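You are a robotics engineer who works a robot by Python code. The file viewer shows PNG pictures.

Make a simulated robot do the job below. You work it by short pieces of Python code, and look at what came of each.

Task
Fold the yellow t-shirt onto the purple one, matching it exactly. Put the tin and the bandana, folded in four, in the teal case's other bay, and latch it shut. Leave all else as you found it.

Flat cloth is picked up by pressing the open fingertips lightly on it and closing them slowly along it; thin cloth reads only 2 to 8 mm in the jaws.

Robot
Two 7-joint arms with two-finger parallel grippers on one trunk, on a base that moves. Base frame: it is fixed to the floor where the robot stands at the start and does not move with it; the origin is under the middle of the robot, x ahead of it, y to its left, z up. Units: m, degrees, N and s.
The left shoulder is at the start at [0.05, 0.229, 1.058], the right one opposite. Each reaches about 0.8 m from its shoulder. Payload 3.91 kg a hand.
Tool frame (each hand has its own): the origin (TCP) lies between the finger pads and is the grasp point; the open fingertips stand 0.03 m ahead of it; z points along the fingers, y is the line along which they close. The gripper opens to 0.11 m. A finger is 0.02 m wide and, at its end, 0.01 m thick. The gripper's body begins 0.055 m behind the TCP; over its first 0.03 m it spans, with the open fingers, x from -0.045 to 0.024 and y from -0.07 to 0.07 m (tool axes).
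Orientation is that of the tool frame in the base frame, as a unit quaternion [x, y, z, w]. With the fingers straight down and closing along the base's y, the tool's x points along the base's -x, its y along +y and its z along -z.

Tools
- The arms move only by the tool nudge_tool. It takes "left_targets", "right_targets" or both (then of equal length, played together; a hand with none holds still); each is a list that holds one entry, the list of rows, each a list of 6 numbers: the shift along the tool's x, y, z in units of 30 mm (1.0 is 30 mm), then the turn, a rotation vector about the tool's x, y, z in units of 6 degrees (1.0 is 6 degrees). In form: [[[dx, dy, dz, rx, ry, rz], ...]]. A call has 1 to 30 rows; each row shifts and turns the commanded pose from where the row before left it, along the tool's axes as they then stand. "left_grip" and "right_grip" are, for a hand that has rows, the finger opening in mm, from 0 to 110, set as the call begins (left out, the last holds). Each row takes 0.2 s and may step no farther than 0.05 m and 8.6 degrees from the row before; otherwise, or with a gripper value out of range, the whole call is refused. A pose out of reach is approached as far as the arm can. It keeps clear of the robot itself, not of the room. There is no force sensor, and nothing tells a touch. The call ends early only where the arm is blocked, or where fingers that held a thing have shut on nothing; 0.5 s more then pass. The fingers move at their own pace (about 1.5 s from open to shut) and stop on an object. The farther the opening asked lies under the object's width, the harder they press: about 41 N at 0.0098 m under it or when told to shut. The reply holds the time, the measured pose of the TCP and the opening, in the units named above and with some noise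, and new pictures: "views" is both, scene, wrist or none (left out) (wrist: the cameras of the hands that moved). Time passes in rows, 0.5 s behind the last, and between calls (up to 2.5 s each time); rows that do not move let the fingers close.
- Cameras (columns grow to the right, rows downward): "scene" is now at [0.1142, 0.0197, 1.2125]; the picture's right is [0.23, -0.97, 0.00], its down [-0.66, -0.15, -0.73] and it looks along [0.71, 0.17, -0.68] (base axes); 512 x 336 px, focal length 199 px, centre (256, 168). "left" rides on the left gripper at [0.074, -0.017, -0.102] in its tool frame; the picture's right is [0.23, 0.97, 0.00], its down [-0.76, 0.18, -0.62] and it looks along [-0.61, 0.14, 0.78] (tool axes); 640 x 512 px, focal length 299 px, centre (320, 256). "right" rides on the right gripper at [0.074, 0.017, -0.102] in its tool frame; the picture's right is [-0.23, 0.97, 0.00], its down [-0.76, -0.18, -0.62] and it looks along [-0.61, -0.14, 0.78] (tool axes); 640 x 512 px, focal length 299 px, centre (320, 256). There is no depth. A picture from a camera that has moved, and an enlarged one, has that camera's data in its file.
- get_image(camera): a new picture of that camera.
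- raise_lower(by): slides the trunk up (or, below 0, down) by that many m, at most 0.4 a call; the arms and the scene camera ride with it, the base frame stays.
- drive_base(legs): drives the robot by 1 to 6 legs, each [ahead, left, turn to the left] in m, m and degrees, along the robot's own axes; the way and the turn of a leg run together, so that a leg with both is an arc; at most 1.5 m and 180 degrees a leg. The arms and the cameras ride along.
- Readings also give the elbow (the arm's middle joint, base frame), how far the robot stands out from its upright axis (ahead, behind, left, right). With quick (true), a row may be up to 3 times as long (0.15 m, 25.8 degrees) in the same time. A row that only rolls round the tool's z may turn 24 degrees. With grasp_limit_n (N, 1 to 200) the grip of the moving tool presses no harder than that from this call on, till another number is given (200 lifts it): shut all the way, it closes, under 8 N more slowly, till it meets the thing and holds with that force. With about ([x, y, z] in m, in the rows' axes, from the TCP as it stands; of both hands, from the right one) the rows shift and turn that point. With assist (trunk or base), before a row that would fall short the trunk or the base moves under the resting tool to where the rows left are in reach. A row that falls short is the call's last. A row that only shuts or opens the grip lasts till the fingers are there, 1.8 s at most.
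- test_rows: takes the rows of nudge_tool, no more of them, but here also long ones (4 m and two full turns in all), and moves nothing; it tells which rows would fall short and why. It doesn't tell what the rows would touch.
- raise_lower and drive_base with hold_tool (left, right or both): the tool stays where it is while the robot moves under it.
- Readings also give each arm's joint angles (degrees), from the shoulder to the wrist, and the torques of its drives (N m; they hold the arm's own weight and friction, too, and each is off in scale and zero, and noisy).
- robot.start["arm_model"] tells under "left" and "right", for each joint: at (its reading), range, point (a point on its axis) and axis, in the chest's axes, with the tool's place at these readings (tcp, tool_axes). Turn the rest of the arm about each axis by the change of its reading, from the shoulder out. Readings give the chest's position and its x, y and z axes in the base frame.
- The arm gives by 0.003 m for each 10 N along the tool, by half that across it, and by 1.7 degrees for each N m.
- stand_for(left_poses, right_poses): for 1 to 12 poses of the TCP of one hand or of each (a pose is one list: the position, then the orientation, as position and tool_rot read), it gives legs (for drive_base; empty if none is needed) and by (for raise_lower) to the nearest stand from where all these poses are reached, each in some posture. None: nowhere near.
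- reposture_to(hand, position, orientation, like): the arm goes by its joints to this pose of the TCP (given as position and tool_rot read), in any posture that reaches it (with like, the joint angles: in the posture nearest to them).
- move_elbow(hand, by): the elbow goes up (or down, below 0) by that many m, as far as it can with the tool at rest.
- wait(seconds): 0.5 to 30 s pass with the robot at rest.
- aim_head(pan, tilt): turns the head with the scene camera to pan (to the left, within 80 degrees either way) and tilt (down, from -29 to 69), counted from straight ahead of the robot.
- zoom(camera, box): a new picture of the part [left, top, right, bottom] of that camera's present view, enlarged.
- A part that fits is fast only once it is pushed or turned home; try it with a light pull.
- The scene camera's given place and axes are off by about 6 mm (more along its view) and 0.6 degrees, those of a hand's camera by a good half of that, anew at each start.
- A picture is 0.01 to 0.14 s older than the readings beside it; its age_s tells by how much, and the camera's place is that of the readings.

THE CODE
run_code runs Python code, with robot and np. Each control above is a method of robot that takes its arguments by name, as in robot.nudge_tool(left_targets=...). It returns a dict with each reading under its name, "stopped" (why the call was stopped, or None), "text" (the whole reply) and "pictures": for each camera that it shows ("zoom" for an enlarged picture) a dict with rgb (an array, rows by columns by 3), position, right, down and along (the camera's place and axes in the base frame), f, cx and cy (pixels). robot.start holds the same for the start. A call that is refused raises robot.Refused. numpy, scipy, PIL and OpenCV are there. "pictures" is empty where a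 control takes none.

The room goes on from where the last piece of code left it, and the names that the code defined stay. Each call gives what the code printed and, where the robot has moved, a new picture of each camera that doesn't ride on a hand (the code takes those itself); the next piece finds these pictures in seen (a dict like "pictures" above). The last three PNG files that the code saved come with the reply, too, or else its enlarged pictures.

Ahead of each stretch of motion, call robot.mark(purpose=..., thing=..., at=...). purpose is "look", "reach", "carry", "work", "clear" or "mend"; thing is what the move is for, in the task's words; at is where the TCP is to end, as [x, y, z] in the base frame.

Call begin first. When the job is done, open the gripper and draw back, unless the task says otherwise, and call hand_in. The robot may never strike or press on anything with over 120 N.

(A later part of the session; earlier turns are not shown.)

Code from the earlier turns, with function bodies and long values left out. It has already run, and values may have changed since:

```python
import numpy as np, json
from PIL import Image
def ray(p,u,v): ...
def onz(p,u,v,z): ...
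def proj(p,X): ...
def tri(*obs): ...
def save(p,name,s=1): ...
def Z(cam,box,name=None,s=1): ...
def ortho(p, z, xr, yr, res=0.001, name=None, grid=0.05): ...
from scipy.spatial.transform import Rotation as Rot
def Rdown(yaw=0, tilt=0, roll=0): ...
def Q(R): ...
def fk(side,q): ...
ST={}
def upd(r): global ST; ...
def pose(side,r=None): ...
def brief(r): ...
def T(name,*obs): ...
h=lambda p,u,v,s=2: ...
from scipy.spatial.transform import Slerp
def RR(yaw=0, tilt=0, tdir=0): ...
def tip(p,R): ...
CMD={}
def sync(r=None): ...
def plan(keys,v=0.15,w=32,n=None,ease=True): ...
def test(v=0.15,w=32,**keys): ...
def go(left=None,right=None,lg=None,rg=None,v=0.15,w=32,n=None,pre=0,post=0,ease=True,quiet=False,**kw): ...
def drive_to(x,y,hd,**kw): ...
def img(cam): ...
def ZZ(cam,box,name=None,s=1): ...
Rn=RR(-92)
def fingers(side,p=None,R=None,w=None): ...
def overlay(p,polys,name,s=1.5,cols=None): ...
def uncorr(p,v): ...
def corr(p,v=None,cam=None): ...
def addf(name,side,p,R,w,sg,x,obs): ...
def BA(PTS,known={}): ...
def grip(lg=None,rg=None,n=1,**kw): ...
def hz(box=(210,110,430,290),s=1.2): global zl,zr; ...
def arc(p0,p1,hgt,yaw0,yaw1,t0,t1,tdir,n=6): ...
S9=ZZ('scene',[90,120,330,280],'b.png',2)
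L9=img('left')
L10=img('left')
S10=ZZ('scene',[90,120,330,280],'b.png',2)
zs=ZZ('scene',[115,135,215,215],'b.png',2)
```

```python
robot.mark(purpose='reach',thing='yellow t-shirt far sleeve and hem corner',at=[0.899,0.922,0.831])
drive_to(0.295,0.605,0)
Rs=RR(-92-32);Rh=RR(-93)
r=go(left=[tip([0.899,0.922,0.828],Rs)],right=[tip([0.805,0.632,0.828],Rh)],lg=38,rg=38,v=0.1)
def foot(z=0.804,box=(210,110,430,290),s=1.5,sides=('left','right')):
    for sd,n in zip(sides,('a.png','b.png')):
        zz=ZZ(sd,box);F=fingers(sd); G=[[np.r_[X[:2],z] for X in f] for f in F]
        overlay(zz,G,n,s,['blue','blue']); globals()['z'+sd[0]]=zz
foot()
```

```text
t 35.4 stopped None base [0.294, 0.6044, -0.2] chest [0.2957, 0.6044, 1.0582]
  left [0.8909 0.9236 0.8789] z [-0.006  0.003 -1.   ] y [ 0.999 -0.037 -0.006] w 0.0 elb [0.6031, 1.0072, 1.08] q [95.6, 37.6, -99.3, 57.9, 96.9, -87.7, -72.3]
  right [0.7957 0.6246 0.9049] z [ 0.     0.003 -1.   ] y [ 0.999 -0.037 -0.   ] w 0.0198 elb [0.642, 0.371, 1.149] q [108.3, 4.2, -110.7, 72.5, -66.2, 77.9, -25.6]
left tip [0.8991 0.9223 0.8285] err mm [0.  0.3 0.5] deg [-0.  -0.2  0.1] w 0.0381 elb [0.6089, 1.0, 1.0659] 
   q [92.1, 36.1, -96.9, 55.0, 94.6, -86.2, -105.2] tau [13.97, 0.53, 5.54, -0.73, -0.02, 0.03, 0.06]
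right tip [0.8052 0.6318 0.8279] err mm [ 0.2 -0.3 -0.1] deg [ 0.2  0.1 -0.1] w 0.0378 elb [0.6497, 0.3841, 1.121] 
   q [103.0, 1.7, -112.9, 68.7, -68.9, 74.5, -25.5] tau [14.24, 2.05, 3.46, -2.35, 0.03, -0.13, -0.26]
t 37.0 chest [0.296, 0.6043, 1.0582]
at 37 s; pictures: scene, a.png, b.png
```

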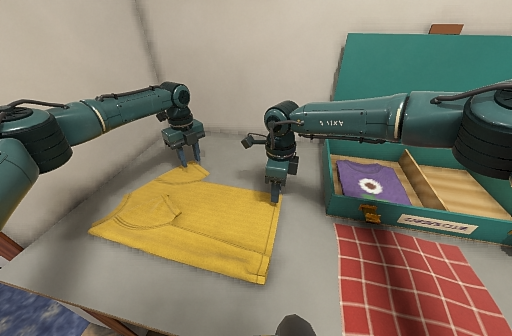

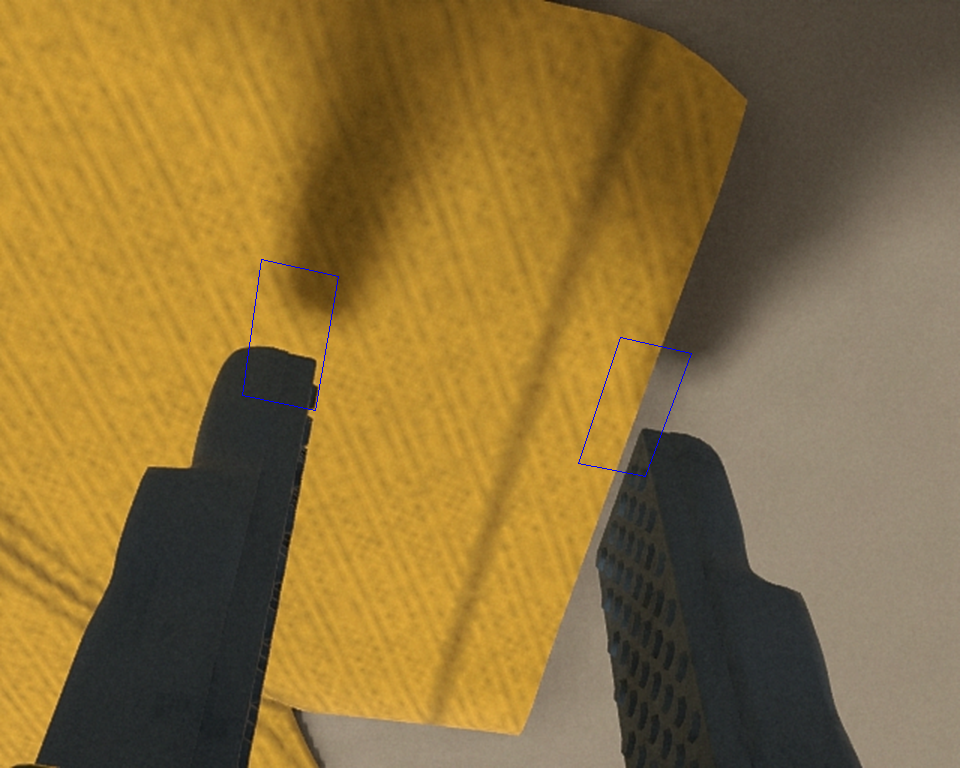

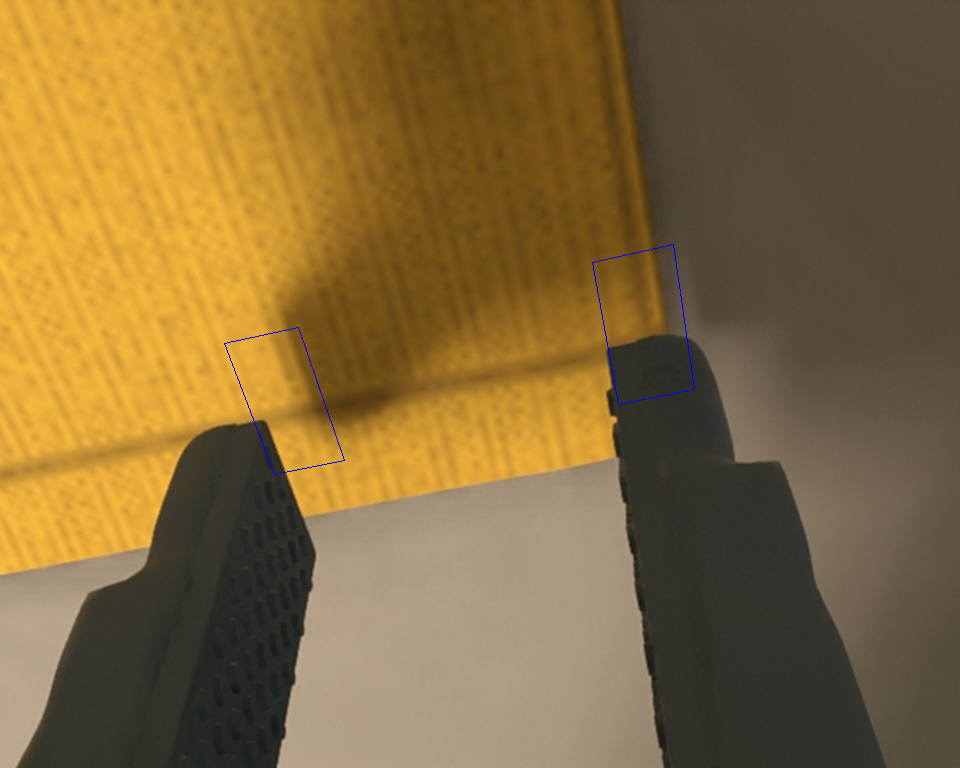

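```python
S11=ZZ('scene',[70,150,300,301])
r=go(left=[tip([0.899,0.922,0.8005],Rs)],right=[tip([0.807,0.632,0.8015],Rh)],v=0.05)
robot.mark(purpose='work',thing='fold the far side of the yellow t-shirt',at=[0.67,0.925,0.85])
r=grip(0,0,grasp_limit_n=7.5)
hz()
S12=ZZ('scene',[70,150,300,301])
a=ortho(S11,0.805,(0.52,0.97),(0.58,1.12),0.0007,'t1.png',0.02);b=ortho(S12,0.805,(0.52,0.97),(0.58,1.12),0.0007,'t2.png',0.02)
import os
def cat(names,out,vertical=False):
    ims=[np.array(Image.open(n).convert('RGB')) for n in names]
    for n in names: os.remove(n)
    Image.fromarray((np.vstack if vertical else np.hstack)(ims)).save(out)
cat(['t1.png','t2.png'],'c.png')
```

```text
left tip [0.8995 0.9223 0.8042] err mm [0.3 0.3 3.7] deg [ 0.1 -0.4  0.2] w 0.0381 elb [0.61, 0.9981, 1.0568] 
   q [90.4, 35.7, -98.9, 54.4, 95.3, -82.8, -105.4] tau [11.12, -0.5, 4.53, -0.62, 0.04, -0.06, -0.08]
right tip [0.8068 0.6324 0.8052] err mm [-0.2  0.3  3.7] deg [0.2 0.1 0. ] w 0.0381 elb [0.652, 0.388, 1.1069] 
   q [100.5, 1.0, -113.9, 67.4, -70.2, 72.7, -25.8] tau [11.75, 0.63, 2.15, -2.19, -0.14, -0.41, -0.24]
t 37.8 chest [0.2951, 0.6041, 1.0586]
left tip [0.8998 0.9217 0.8042] err mm [ 0.7 -0.2  3.7] w 0.0037 tau [11.32, 0.31, 4.3, -0.78, -0.02, -0.19, -0.03]
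right tip [0.8072 0.6325 0.8053] err mm [0.2 0.4 3.8] w 0.0057 tau [11.21, 1.06, 1.68, -1.35, 0.05, -0.22, -0.2]
t 40.8
at 41 s; pictures: scene, a.png, b.png, c.png
```

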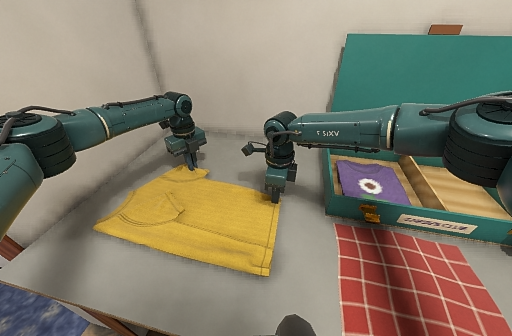

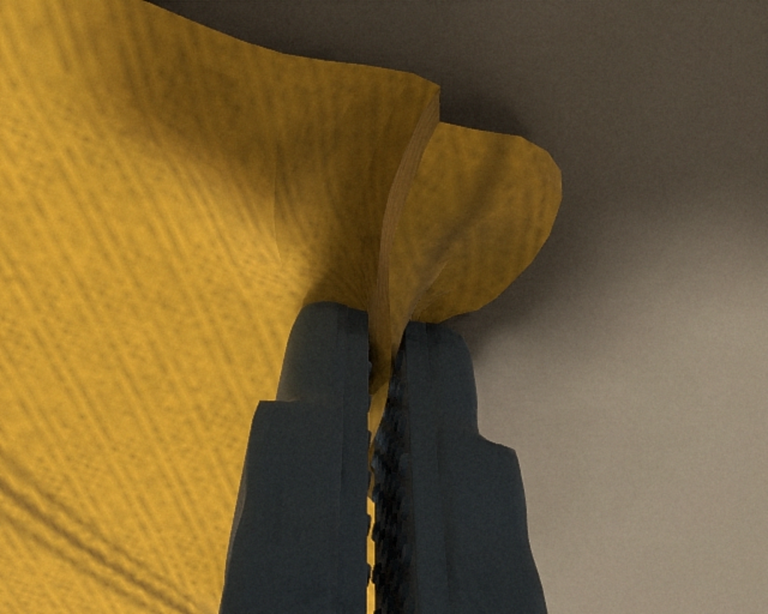

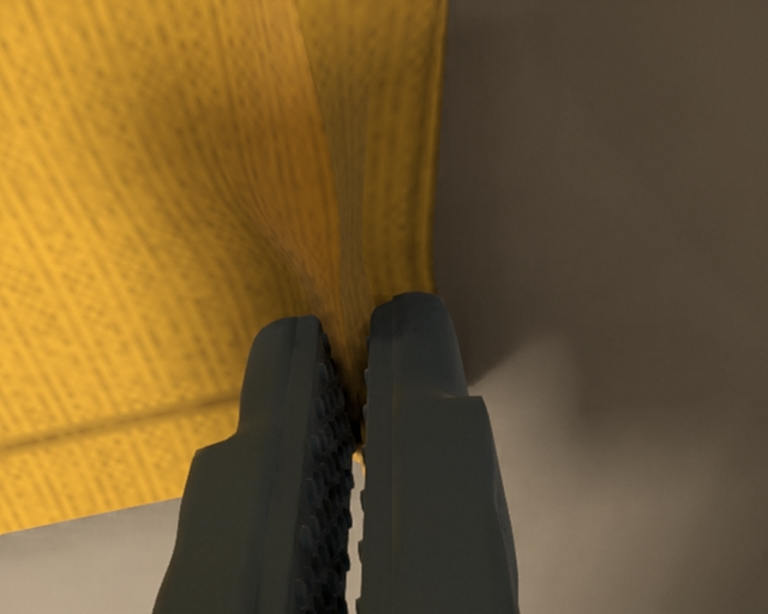

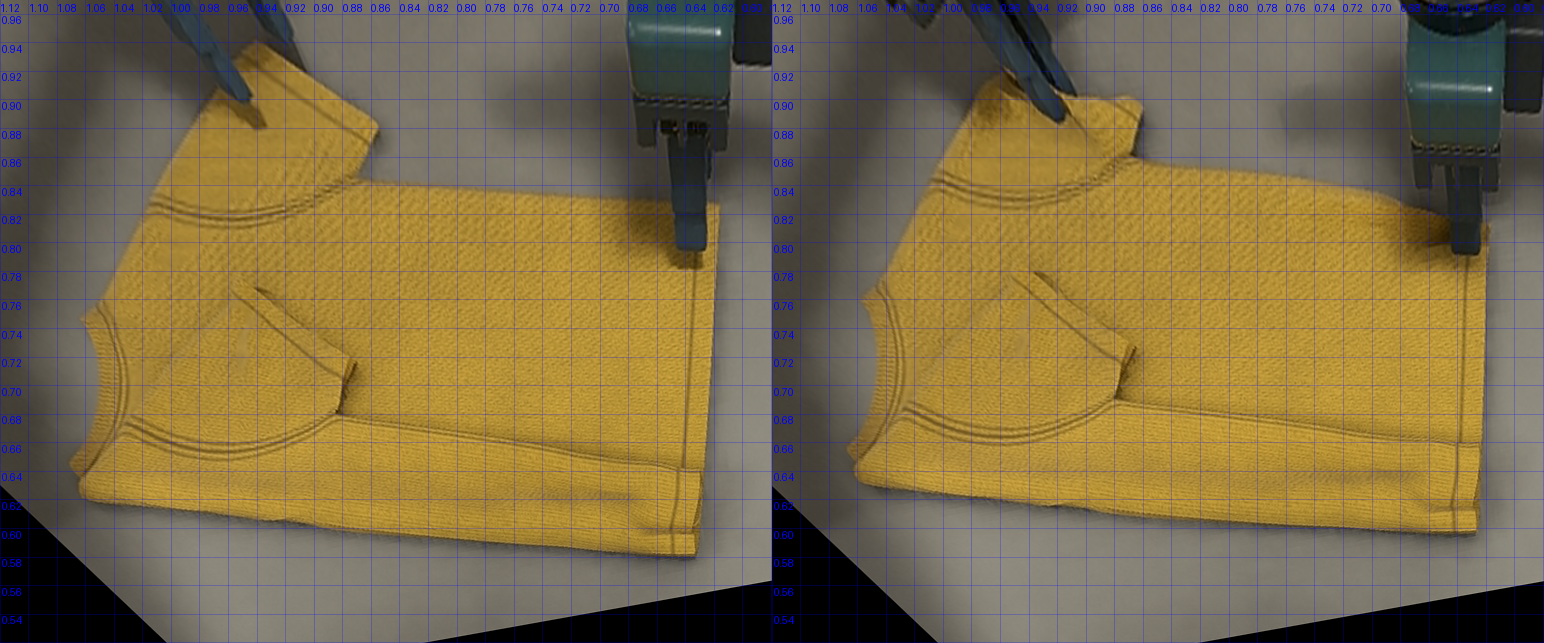

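```python
def arc2(p0,p1,hgt,Ra,Rb,n=6):
    p0=np.array(p0,float);p1=np.array(p1,float);out=[];sl=Slerp([0,1],Rot.from_matrix([Ra,Rb]))
    for i in range(1,n+1):
        a=np.pi*i/n; s=(1-np.cos(a))/2
        out.append(tip(p0+(p1-p0)*s+np.array([0,0,hgt*np.sin(a)]),sl(i/n).as_matrix()))
    return out
Rs2=RR(-66,38,24);Rh2=RR(-94,33,-4)
la=arc2([0.899,0.922,0.806],[0.704,0.936,0.834],0.068,Rs,Rs2)
ra=arc2([0.807,0.632,0.807],[0.751,0.636,0.823],0.014,Rh,Rh2)
test(left=la,right=ra,v=0.1)
r=go(left=la,right=ra,v=0.1,lg=0,rg=0,pre=2,grasp_limit_n=25)
S13=ZZ('scene',[70,150,300,301],'a.png',2);ortho(S13,0.807,(0.52,0.90),(0.58,1.12),0.0005,'b.png',0.02)
L13=img('left');R13=img('right')
ortho(L13,0.807,(0.55,0.9),(0.8,1.12),0.0006,'t1.png',0.02);ortho(R13,0.807,(0.55,0.9),(0.55,0.85),0.0006,'t2.png',0.02);cat(['t1.png','t2.png'],'c.png')
```

```text
14 every row is in reach
left tip [0.7047 0.9359 0.8338] err mm [ 0.8 -0.1 -0.1] deg [ 0.1  0.2 -0.1] w 0.0033 elb [0.4261, 1.1337, 1.055] 
   q [91.4, 78.8, -104.3, 140.3, 41.7, -81.1, 2.1] tau [5.59, 0.89, 5.55, 0.24, -0.52, 0.04, -0.01]
right tip [0.7507 0.6359 0.8225] err mm [-0.3 -0.1 -0.5] deg [0.  0.  0.2] w 0.004 elb [0.6241, 0.408, 1.1929] 
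   q [118.0, -3.0, -124.8, 107.0, -105.8, 60.8, 28.9] tau [10.96, 3.83, 2.95, -2.73, -0.25, 0.25, -0.26]
t 44.3 chest [0.2962, 0.6043, 1.0579]
at 45 s; pictures: scene, a.png, b.png, c.png
```

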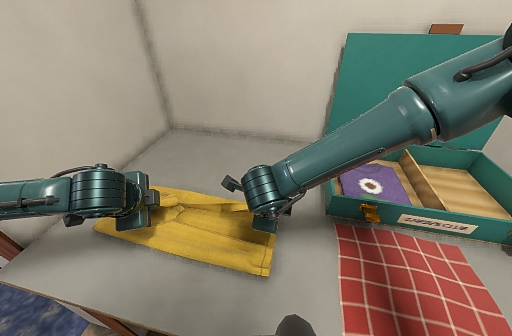

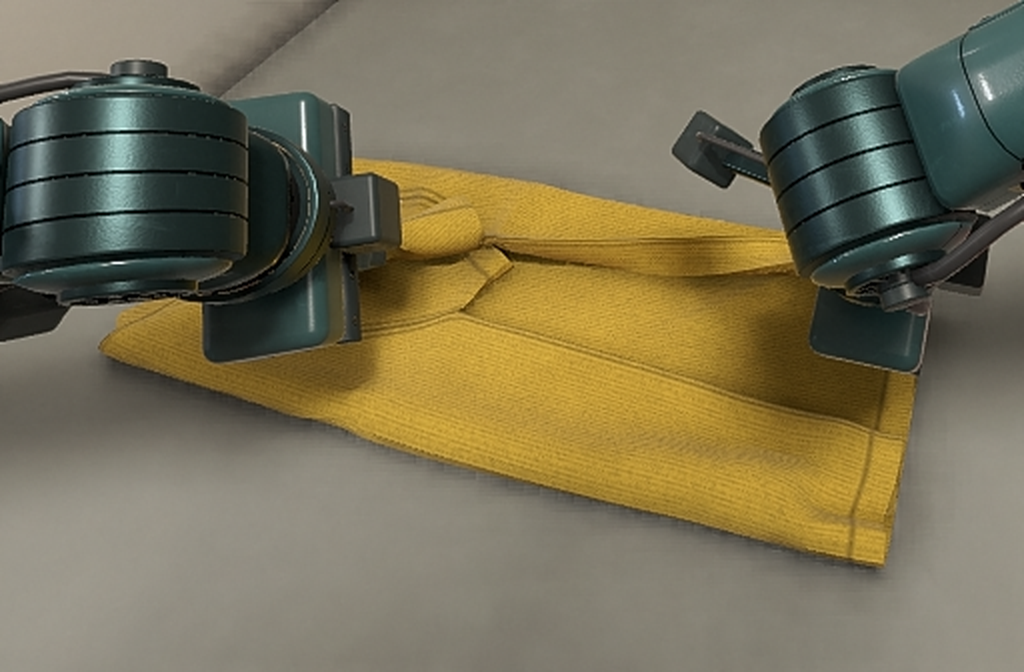

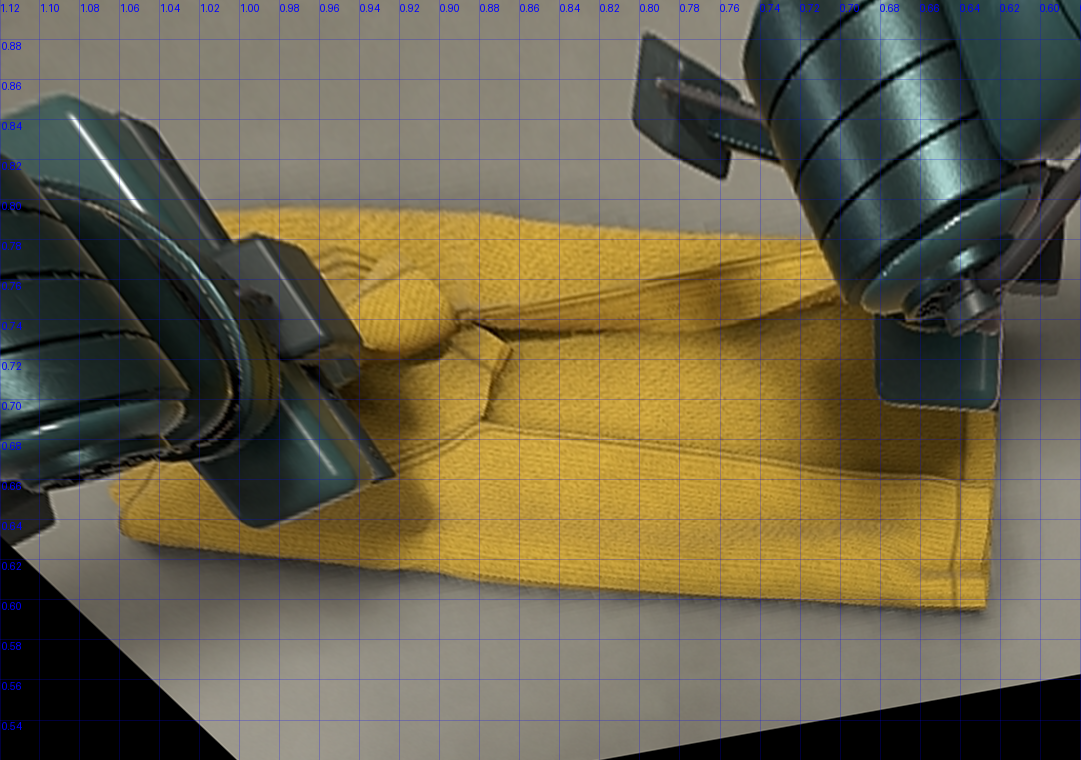

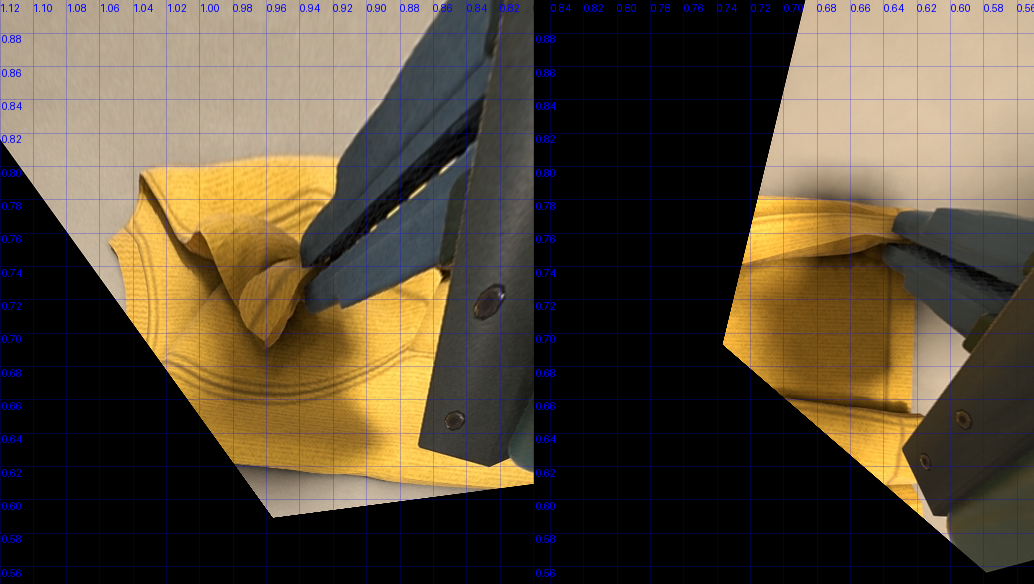

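```python
robot.mark(purpose='clear',thing='yellow t-shirt',at=[0.66,0.92,0.90])
r=grip(26,22)
r=go(left=[tip([0.682,0.927,0.846],Rs2),tip([0.68,0.93,0.885],RR(-75,20,15))],right=[tip([0.735,0.637,0.84],Rh2),tip([0.72,0.65,0.885],RR(-94,15,-4))],v=0.1)
S14=ZZ('scene',[70,150,300,301],'a.png',2);ortho(S14,0.807,(0.52,0.90),(0.58,1.12),0.0005,'b.png',0.02)
L14=img('left');R14=img('right')
ortho(L14,0.807,(0.55,0.9),(0.8,1.12),0.0006,'t1.png',0.02);ortho(R14,0.807,(0.55,0.9),(0.55,0.85),0.0006,'t2.png',0.02);cat(['t1.png','t2.png'],'c.png')
```

```text
left tip [0.7046 0.9361 0.834 ] err mm [0.7 0.3 0.2] w 0.0264 tau [4.79, 0.05, 5.63, 0.62, -0.62, -0.08, -0.02]
right tip [0.7509 0.6359 0.8228] err mm [-0.1 -0.1 -0.3] w 0.022 tau [11.47, 2.94, 2.87, -2.33, -0.32, 0.23, -0.19]
t 45.4
left tip [0.6885 0.9292 0.8437] err mm [  1.8  -5.4 -45.6] deg [  5.5 -16.2   8.9] w 0.0264 elb [0.4191, 1.1349, 1.056] 
   q [92.3, 80.1, -102.9, 143.8, 44.1, -83.5, 2.6] tau [4.36, -0.31, 5.12, 0.26, -0.66, -0.18, 0.04]
right tip [0.7332 0.6366 0.8434] err mm [  5.2 -13.  -45.1] deg [ -0.9 -16.7   0.2] w 0.022 elb [0.6171, 0.4, 1.2071] 
   q [120.7, -1.5, -121.7, 109.9, -102.0, 62.4, 28.0] tau [10.72, 3.43, 3.04, -2.71, -0.23, 0.23, -0.25]
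t 46.5 chest [0.2961, 0.6043, 1.0579]
at 47 s; pictures: scene, a.png, b.png, c.png
```

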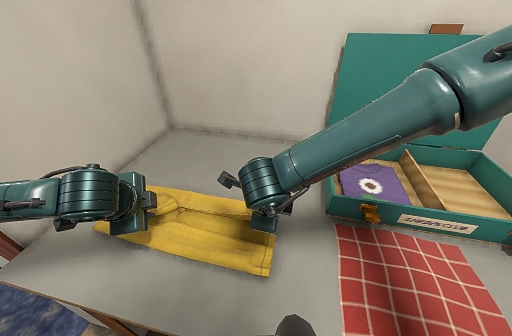

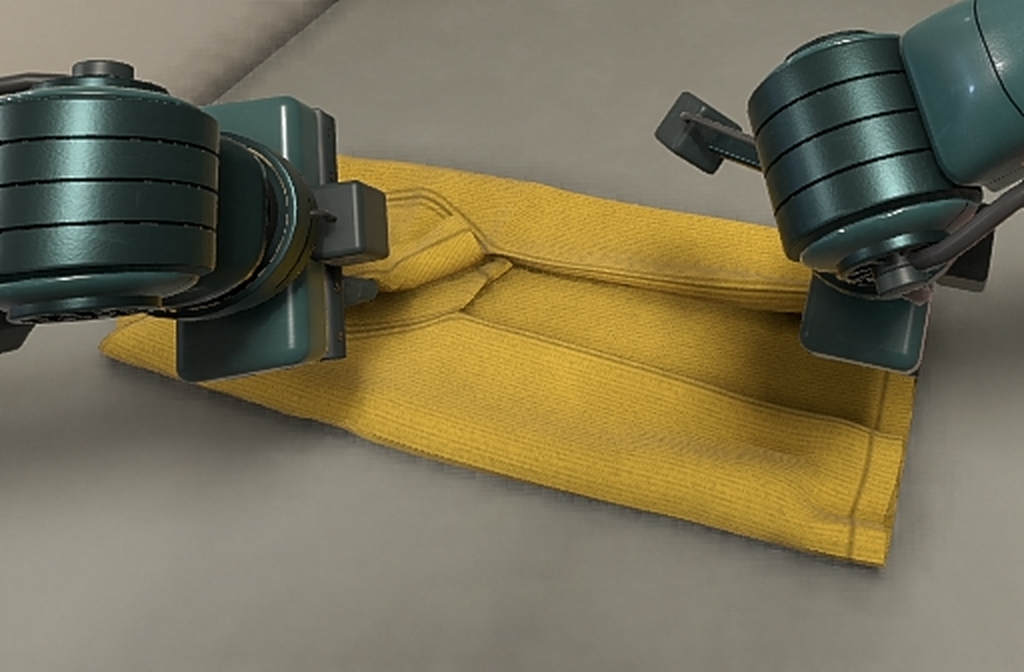

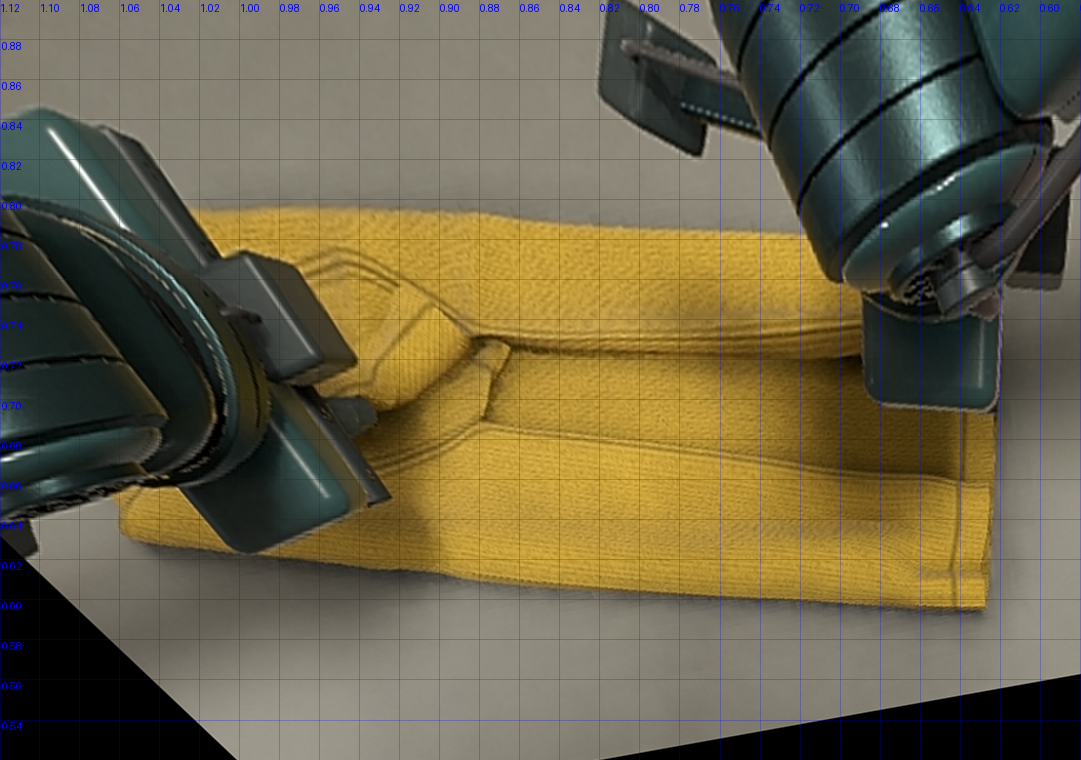

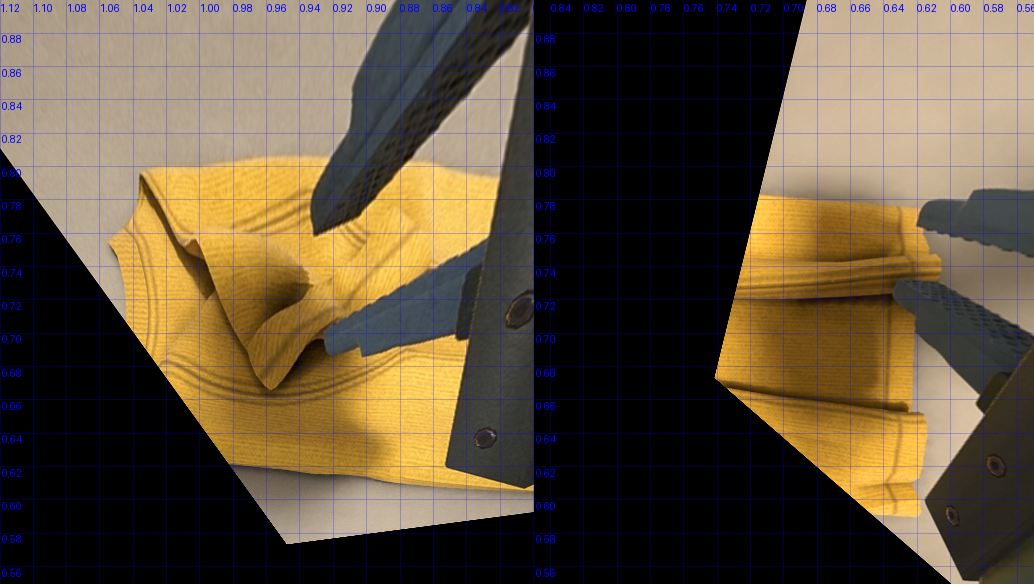

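```python
print(ST['text'])
_go=go
def go(*a,**k):
    r=_go(*a,**k)
    for s in('left','right'):
        if k.get(s) is not None and np.linalg.norm(pose(s)[0]-CMD[s][0])>0.012:
            print('!! fell short',s,[l for l in r['text'].split('\n') if ':' not in l or 'short' in l]); CMD[s]=pose(s)
    return r
sync()
r=go(left=[tip([0.672,0.924,0.85],RR(-70,24,20)),tip([0.665,0.93,0.895],RR(-75,5,15))],right=[tip([0.72,0.638,0.85],RR(-94,22,-4)),tip([0.715,0.63,0.895],RR(-94,0,-4))],v=0.1)
S14=ZZ('scene',[70,150,300,301],'a.png',2);ortho(S14,0.807,(0.52,0.90),(0.58,1.12),0.0005,'b.png',0.02)
L14=img('left');R14=img('right')
ortho(L14,0.807,(0.55,0.9),(0.8,1.12),0.0006,'t1.png',0.02);ortho(R14,0.807,(0.55,0.9),(0.55,0.85),0.0006,'t2.png',0.02);cat(['t1.png','t2.png'],'c.png')
```

```text
time_s: 46.5
left_position: [0.6719, 0.9219, 0.8676]
left_tool_rot: [0.516, 0.795, 0.266, 0.175]
left_gripper_width: 0.0264
left_joint angles: [92.3, 80.1, -102.9, 143.8, 44.1, -83.5, 2.6]
left_joint torques: [4.36, -0.31, 5.12, 0.26, -0.66, -0.18, 0.04]
left_elbow: [0.4191, 1.1349, 1.056]
left hand out of reach, approached as far as the arm can: row 2 (row 2: joint 4 at its end (1 is at the shoulder); short by 0.009 m and 1.0 degrees)
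right_position: [0.7175, 0.6375, 0.8689]
right_tool_rot: [0.703, 0.657, 0.188, 0.198]
right_gripper_width: 0.022
right_joint angles: [120.7, -1.5, -121.7, 109.9, -102.0, 62.4, 28.0]
right_joint torques: [10.72, 3.43, 3.04, -2.71, -0.23, 0.23, -0.25]
right_elbow: [0.6171, 0.4, 1.2071]
left joints allow a turn about the tool's z of: [180.0, -170.0]
right joints allow a turn about the tool's z of: [150.0, -200.0]
trunk travel left (down, up): [-0.278, 0.225]
robot x, y, heading: [0.2967, 0.6035, -0.2]
stands out: [0.46, 0.3, 0.59, 0.3]
chest position: [0.2961, 0.6043, 1.0579]
chest axes: [[1.0, -0.001, 0.0001], [0.001, 1.0, 0.0], [-0.0001, 0.0, 1.0]]
head pan, tilt: [10.1, 38.0]
left tip [0.6652 0.9297 0.8947] err mm [ 0.2 -0.4 -0.3] deg [ 0.3 -0.  -0.3] w 0.0264 elb [0.431, 1.1309, 1.0811] 
   q [105.9, 77.3, -96.0, 124.8, 93.6, -93.7, -27.9] tau [5.95, -2.23, 5.66, -0.52, -0.12, -0.02, 0.04]
right tip [0.7159 0.6309 0.8953] err mm [1.  1.  0.3] deg [-0.2  0.2 -0.1] w 0.022 elb [0.63, 0.3521, 1.183] 
   q [114.9, 7.7, -109.1, 91.5, -64.7, 75.5, -9.7] tau [12.41, 1.9, 3.91, -2.43, 0.0, -0.07, -0.18]
t 48.6 chest [0.2963, 0.6042, 1.0586]
at 49 s; pictures: scene, a.png, b.png, c.png
```

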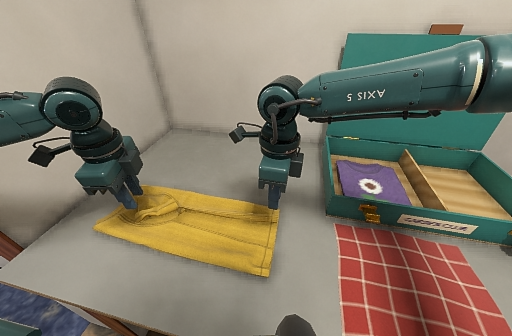

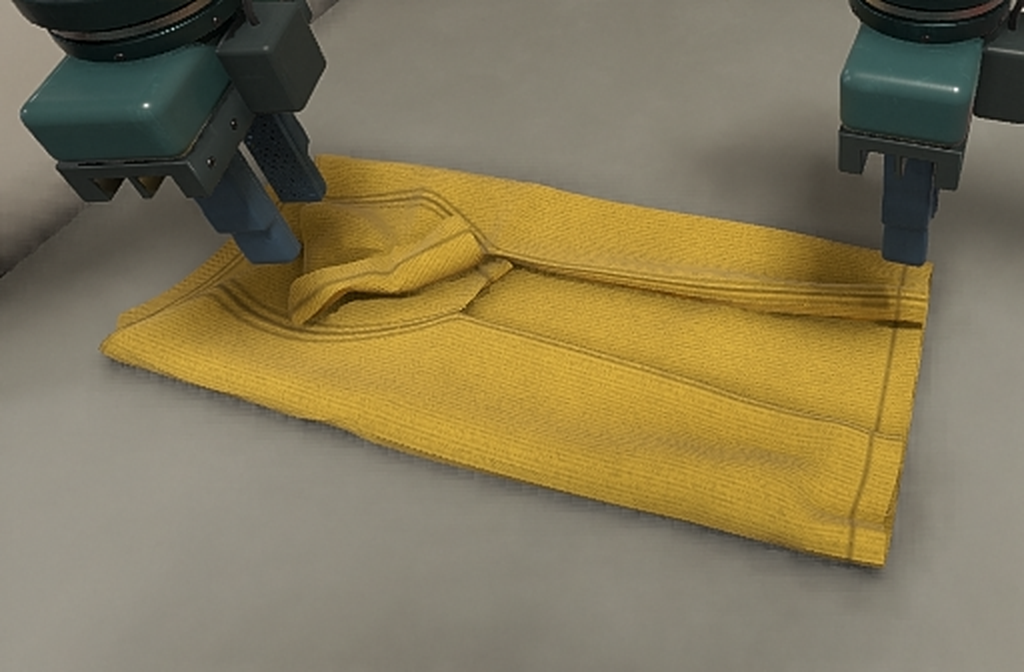

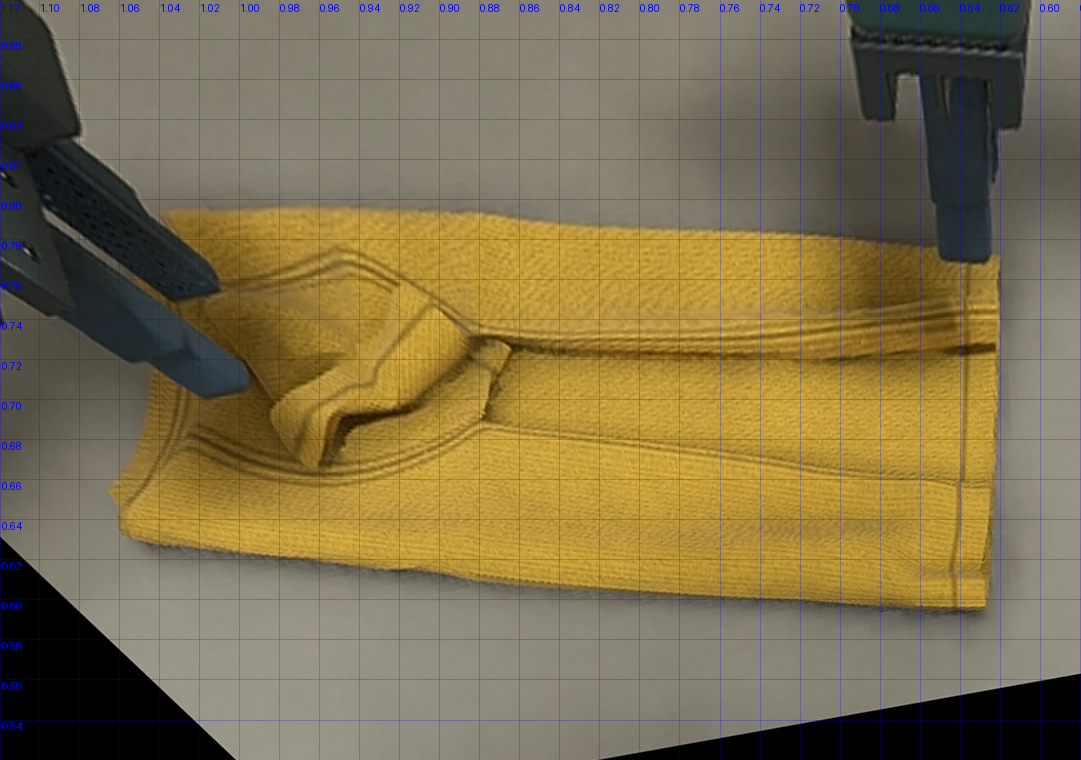

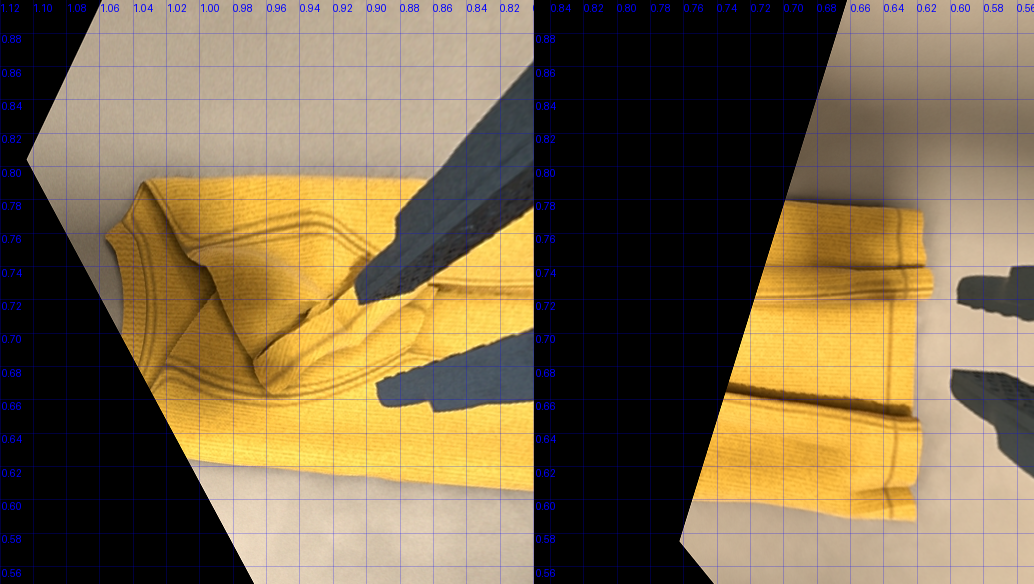

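```python
zs=ZZ('scene',[110,180,200,239],'a.png',2)
zl=ZZ('left',[200,60,460,268],'b.png',1.6)
zs2=ZZ('scene',[200,195,290,280],'c.png',2)
```

```text
at 49 s; pictures: a.png, b.png, c.png
```

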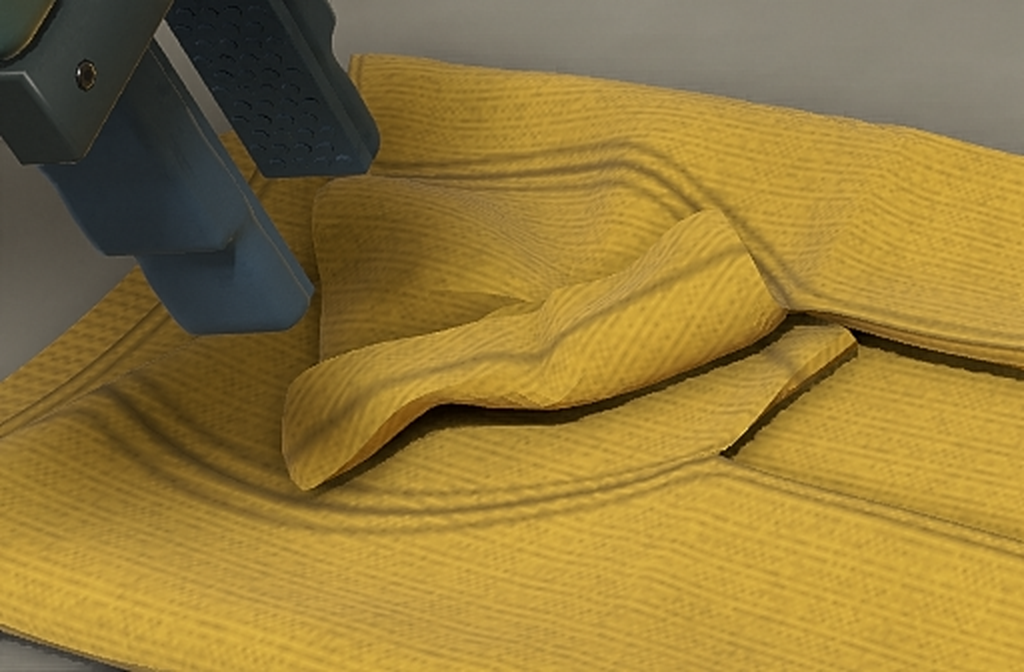

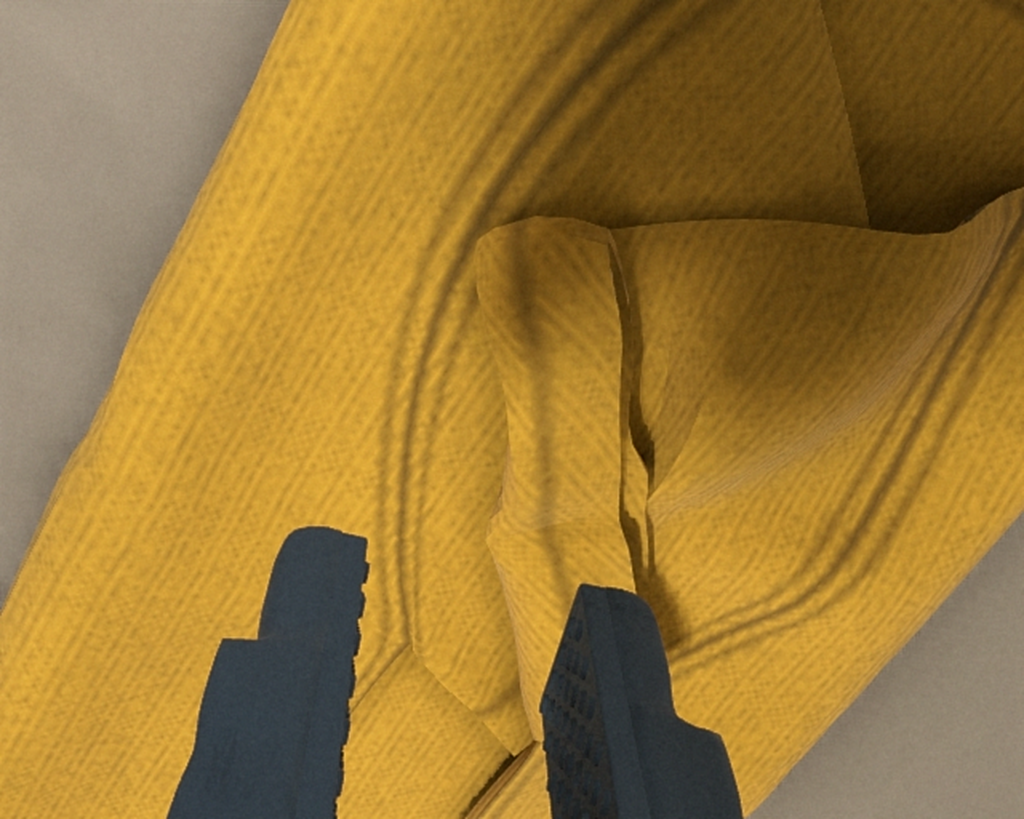

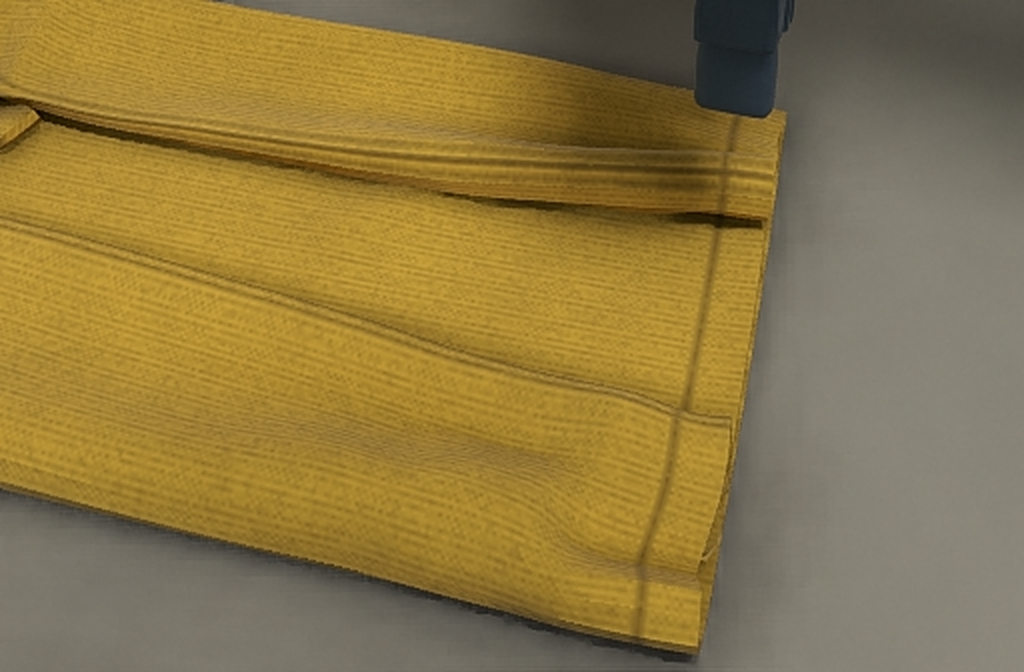

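```python
T('lip hi corner',h(zl,610,232,1.6),h(zs,300,377))
T('lip mid edge',h(zl,620,518,1.6),h(zs,550,293))
T('lip mid fold',h(zl,490,540,1.6),h(zs,535,362))
T('fold hi',h(zl,477,243,1.6),h(zs,308,488))
T('wave top',h(zl,950,231,1.6),h(zs,320,195))
T('valley',h(zl,650,500,1.6),h(zs,548,298))
T('near pit',h(zl,413,648,1.6),h(zs,722,455))
T('far pit',h(zl,535,742,1.6),h(zs,788,311))
```

```text
lip hi corner [0.6807 0.9699 0.8234] [0.0016 0.0016]
lip mid edge [0.7099 0.9274 0.8257] [0.0021 0.0021]
lip mid fold [0.6872 0.9152 0.8316] [0.002 0.002]
fold hi [0.6623 0.9573 0.8139] [0. 0.]
wave top [0.7292 0.9967 0.8271] [0.0003 0.0003]
valley [0.7144 0.9317 0.8199] [0.0008 0.0008]
near pit [0.6893 0.8772 0.8101] [0.0008 0.0008]
far pit [0.7198 0.8739 0.8235] [0.0009 0.0009]
at 49 s; pictures: none, as the robot has not moved
```

```python
robot.mark(purpose='mend',thing='curled far cuff of the yellow t-shirt',at=[0.655,0.91,0.853])
Rb=RR(-58)
r=go(left=[tip([0.712,0.952,0.855],Rb),tip([0.718,0.955,0.8235],Rb)],lg=2,v=0.12)
r=go(left=[tip([0.685,0.933,0.8215],Rb),tip([0.652,0.911,0.8215],Rb),tip([0.645,0.895,0.86],Rb)],v=0.07)
S15=ZZ('scene',[70,150,300,301],'a.png',2);ortho(S15,0.807,(0.52,0.90),(0.58,1.12),0.0005,'b.png',0.02)
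L15=img('left');save(L15,'c.png',1.3)
```

```text
left tip [0.718  0.9543 0.8226] err mm [ 0.  -0.8 -0.9] deg [ 0.2  0.  -0.5] w 0.0 elb [0.4679, 1.1191, 1.0671] 
   q [95.6, 70.6, -99.7, 108.0, 90.2, -85.4, -21.2] tau [8.2, -0.16, 6.63, -0.05, -0.02, -0.08, 0.05]
t 50.0 chest [0.2962, 0.6042, 1.0586]
left tip [0.645  0.8946 0.8592] err mm [-0.1 -0.5 -0.8] deg [ 0.2 -0.1 -0.5] w 0.0 elb [0.4521, 1.1249, 1.077] 
   q [101.8, 73.5, -98.6, 127.7, 94.1, -90.2, -4.6] tau [6.05, -1.48, 6.01, -0.64, 0.1, -0.04, 0.07]
t 52.4 chest [0.2962, 0.6043, 1.0583]
at 52 s; pictures: scene, a.png, b.png, c.png
```

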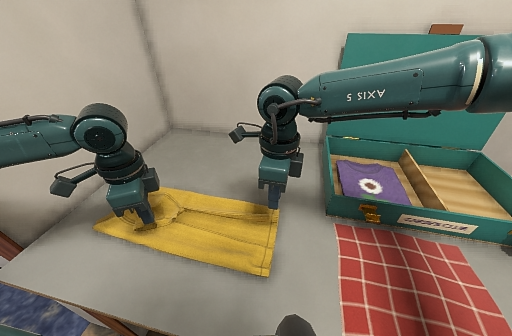

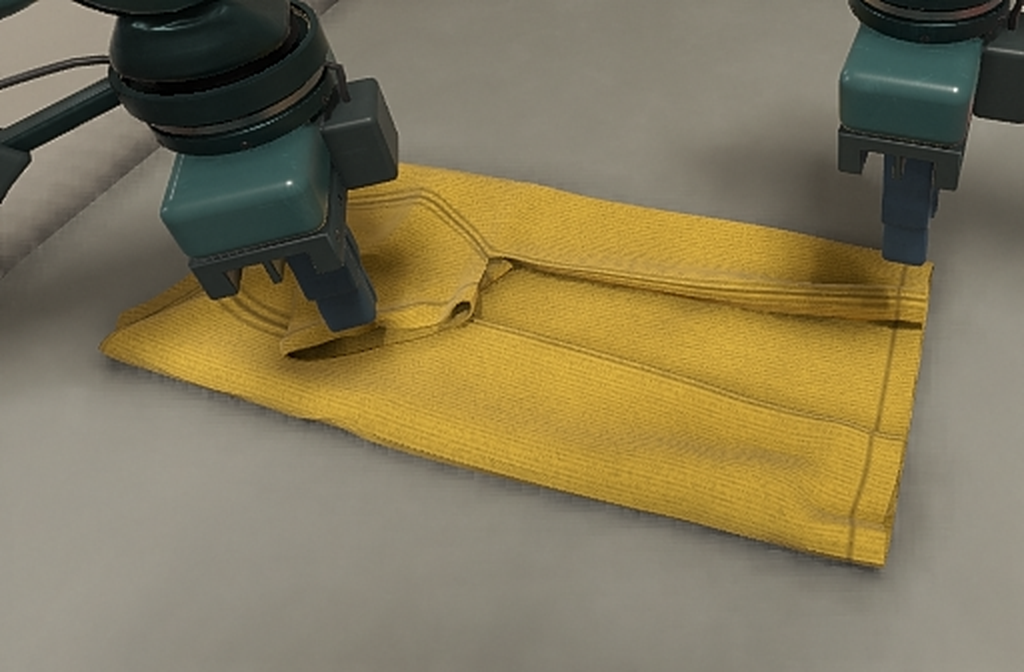

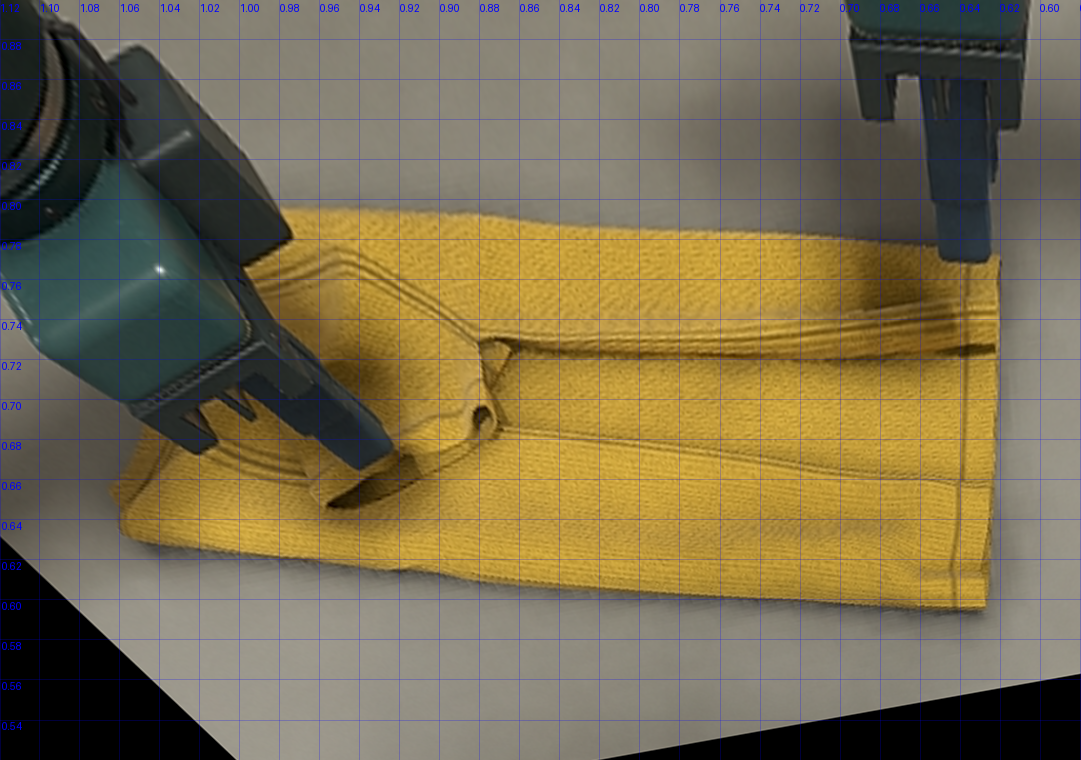

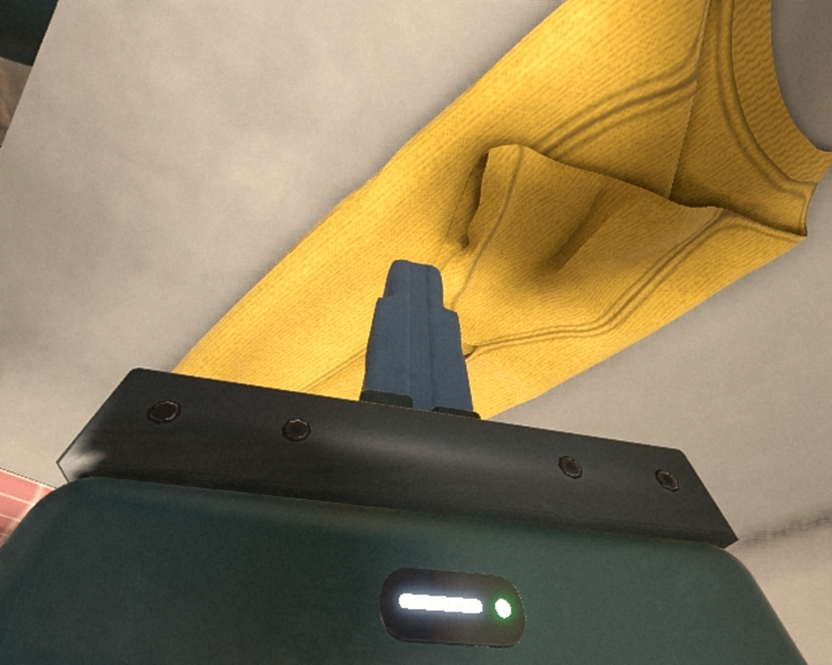

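```python
def RV(yaw,side=0,trail=0,ax=-3):
    # yaw; 'side' leans fingertips toward heading ax; 'trail' leans them toward heading ax+90
    a=np.radians(ax)
    Rs_=Rot.from_rotvec(np.array([np.sin(a),-np.cos(a),0])*np.radians(side)).as_matrix()
    Rt_=Rot.from_rotvec(np.array([np.cos(a),np.sin(a),0])*np.radians(trail)).as_matrix()
    return Rt_@Rs_@RR(yaw)
def testk(**keys):
    rows={}
    for s in keys:
        K=[CMD[s]]+list(keys[s]);rw=[]
        for (p0,Ra),(p1,Rb_) in zip(K[:-1],K[1:]):
            rw.append([float(x) for x in np.r_[Ra.T@(p1-p0)/0.03,np.degrees(Rot.from_matrix(Ra.T@Rb_).as_rotvec())/6]])
        rows[s+'_targets']=[rw]
    print(robot.test_rows(**rows)['text'])
RL=RV(-183,-4);RRt=RV(-183,15)
appL=[tip([0.76,0.81,0.885],RR(-135)),tip([0.754,0.639,0.84],RL)]
appR=[tip([0.616,0.645,0.86],RRt),tip([0.616,0.645,0.84],RRt)]
foldL=[tip([0.754,0.639,0.806],RL),tip([0.751,0.58,0.82],RL),tip([0.756,0.68,0.92],RV(-183,-4,0)),tip([0.765,0.85,0.92],RV(-183,-4,5)),tip([0.773,1.0,0.845],RV(-183,-4,10)),tip([0.775,1.03,0.84],RV(-183,-4,10)),tip([0.775,0.95,0.89],RV(-183,-4,0)),tip([0.765,0.82,0.82],RL)]
foldR=[tip([0.616,0.645,0.806],RRt),tip([0.613,0.586,0.82],RRt),tip([0.618,0.686,0.92],RV(-183,15,5)),tip([0.627,0.856,0.92],RV(-183,15,15)),tip([0.635,1.006,0.845],RV(-183,15,30)),tip([0.637,1.036,0.84],RV(-183,15,32)),tip([0.637,0.956,0.89],RV(-183,15,22)),tip([0.627,0.826,0.82],RRt)]
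testk(left=appL+foldL,right=appR+foldR)
```

```text
right hand would fall short: row 7, 8, 9, 10 (row 7: joint 2 at its end (1 is at the shoulder); short by 0.148 m and 13.0 degrees; no clear posture reaches the last pose from here; it does with the base 0.071 m ahead and 0.071 to the left; it does with the tool turned by [14.0, -1.0, 4.0] degrees about the base axes; with assist the robot looks for a place from which the rows are in reach)
at 52 s; pictures: scene
```

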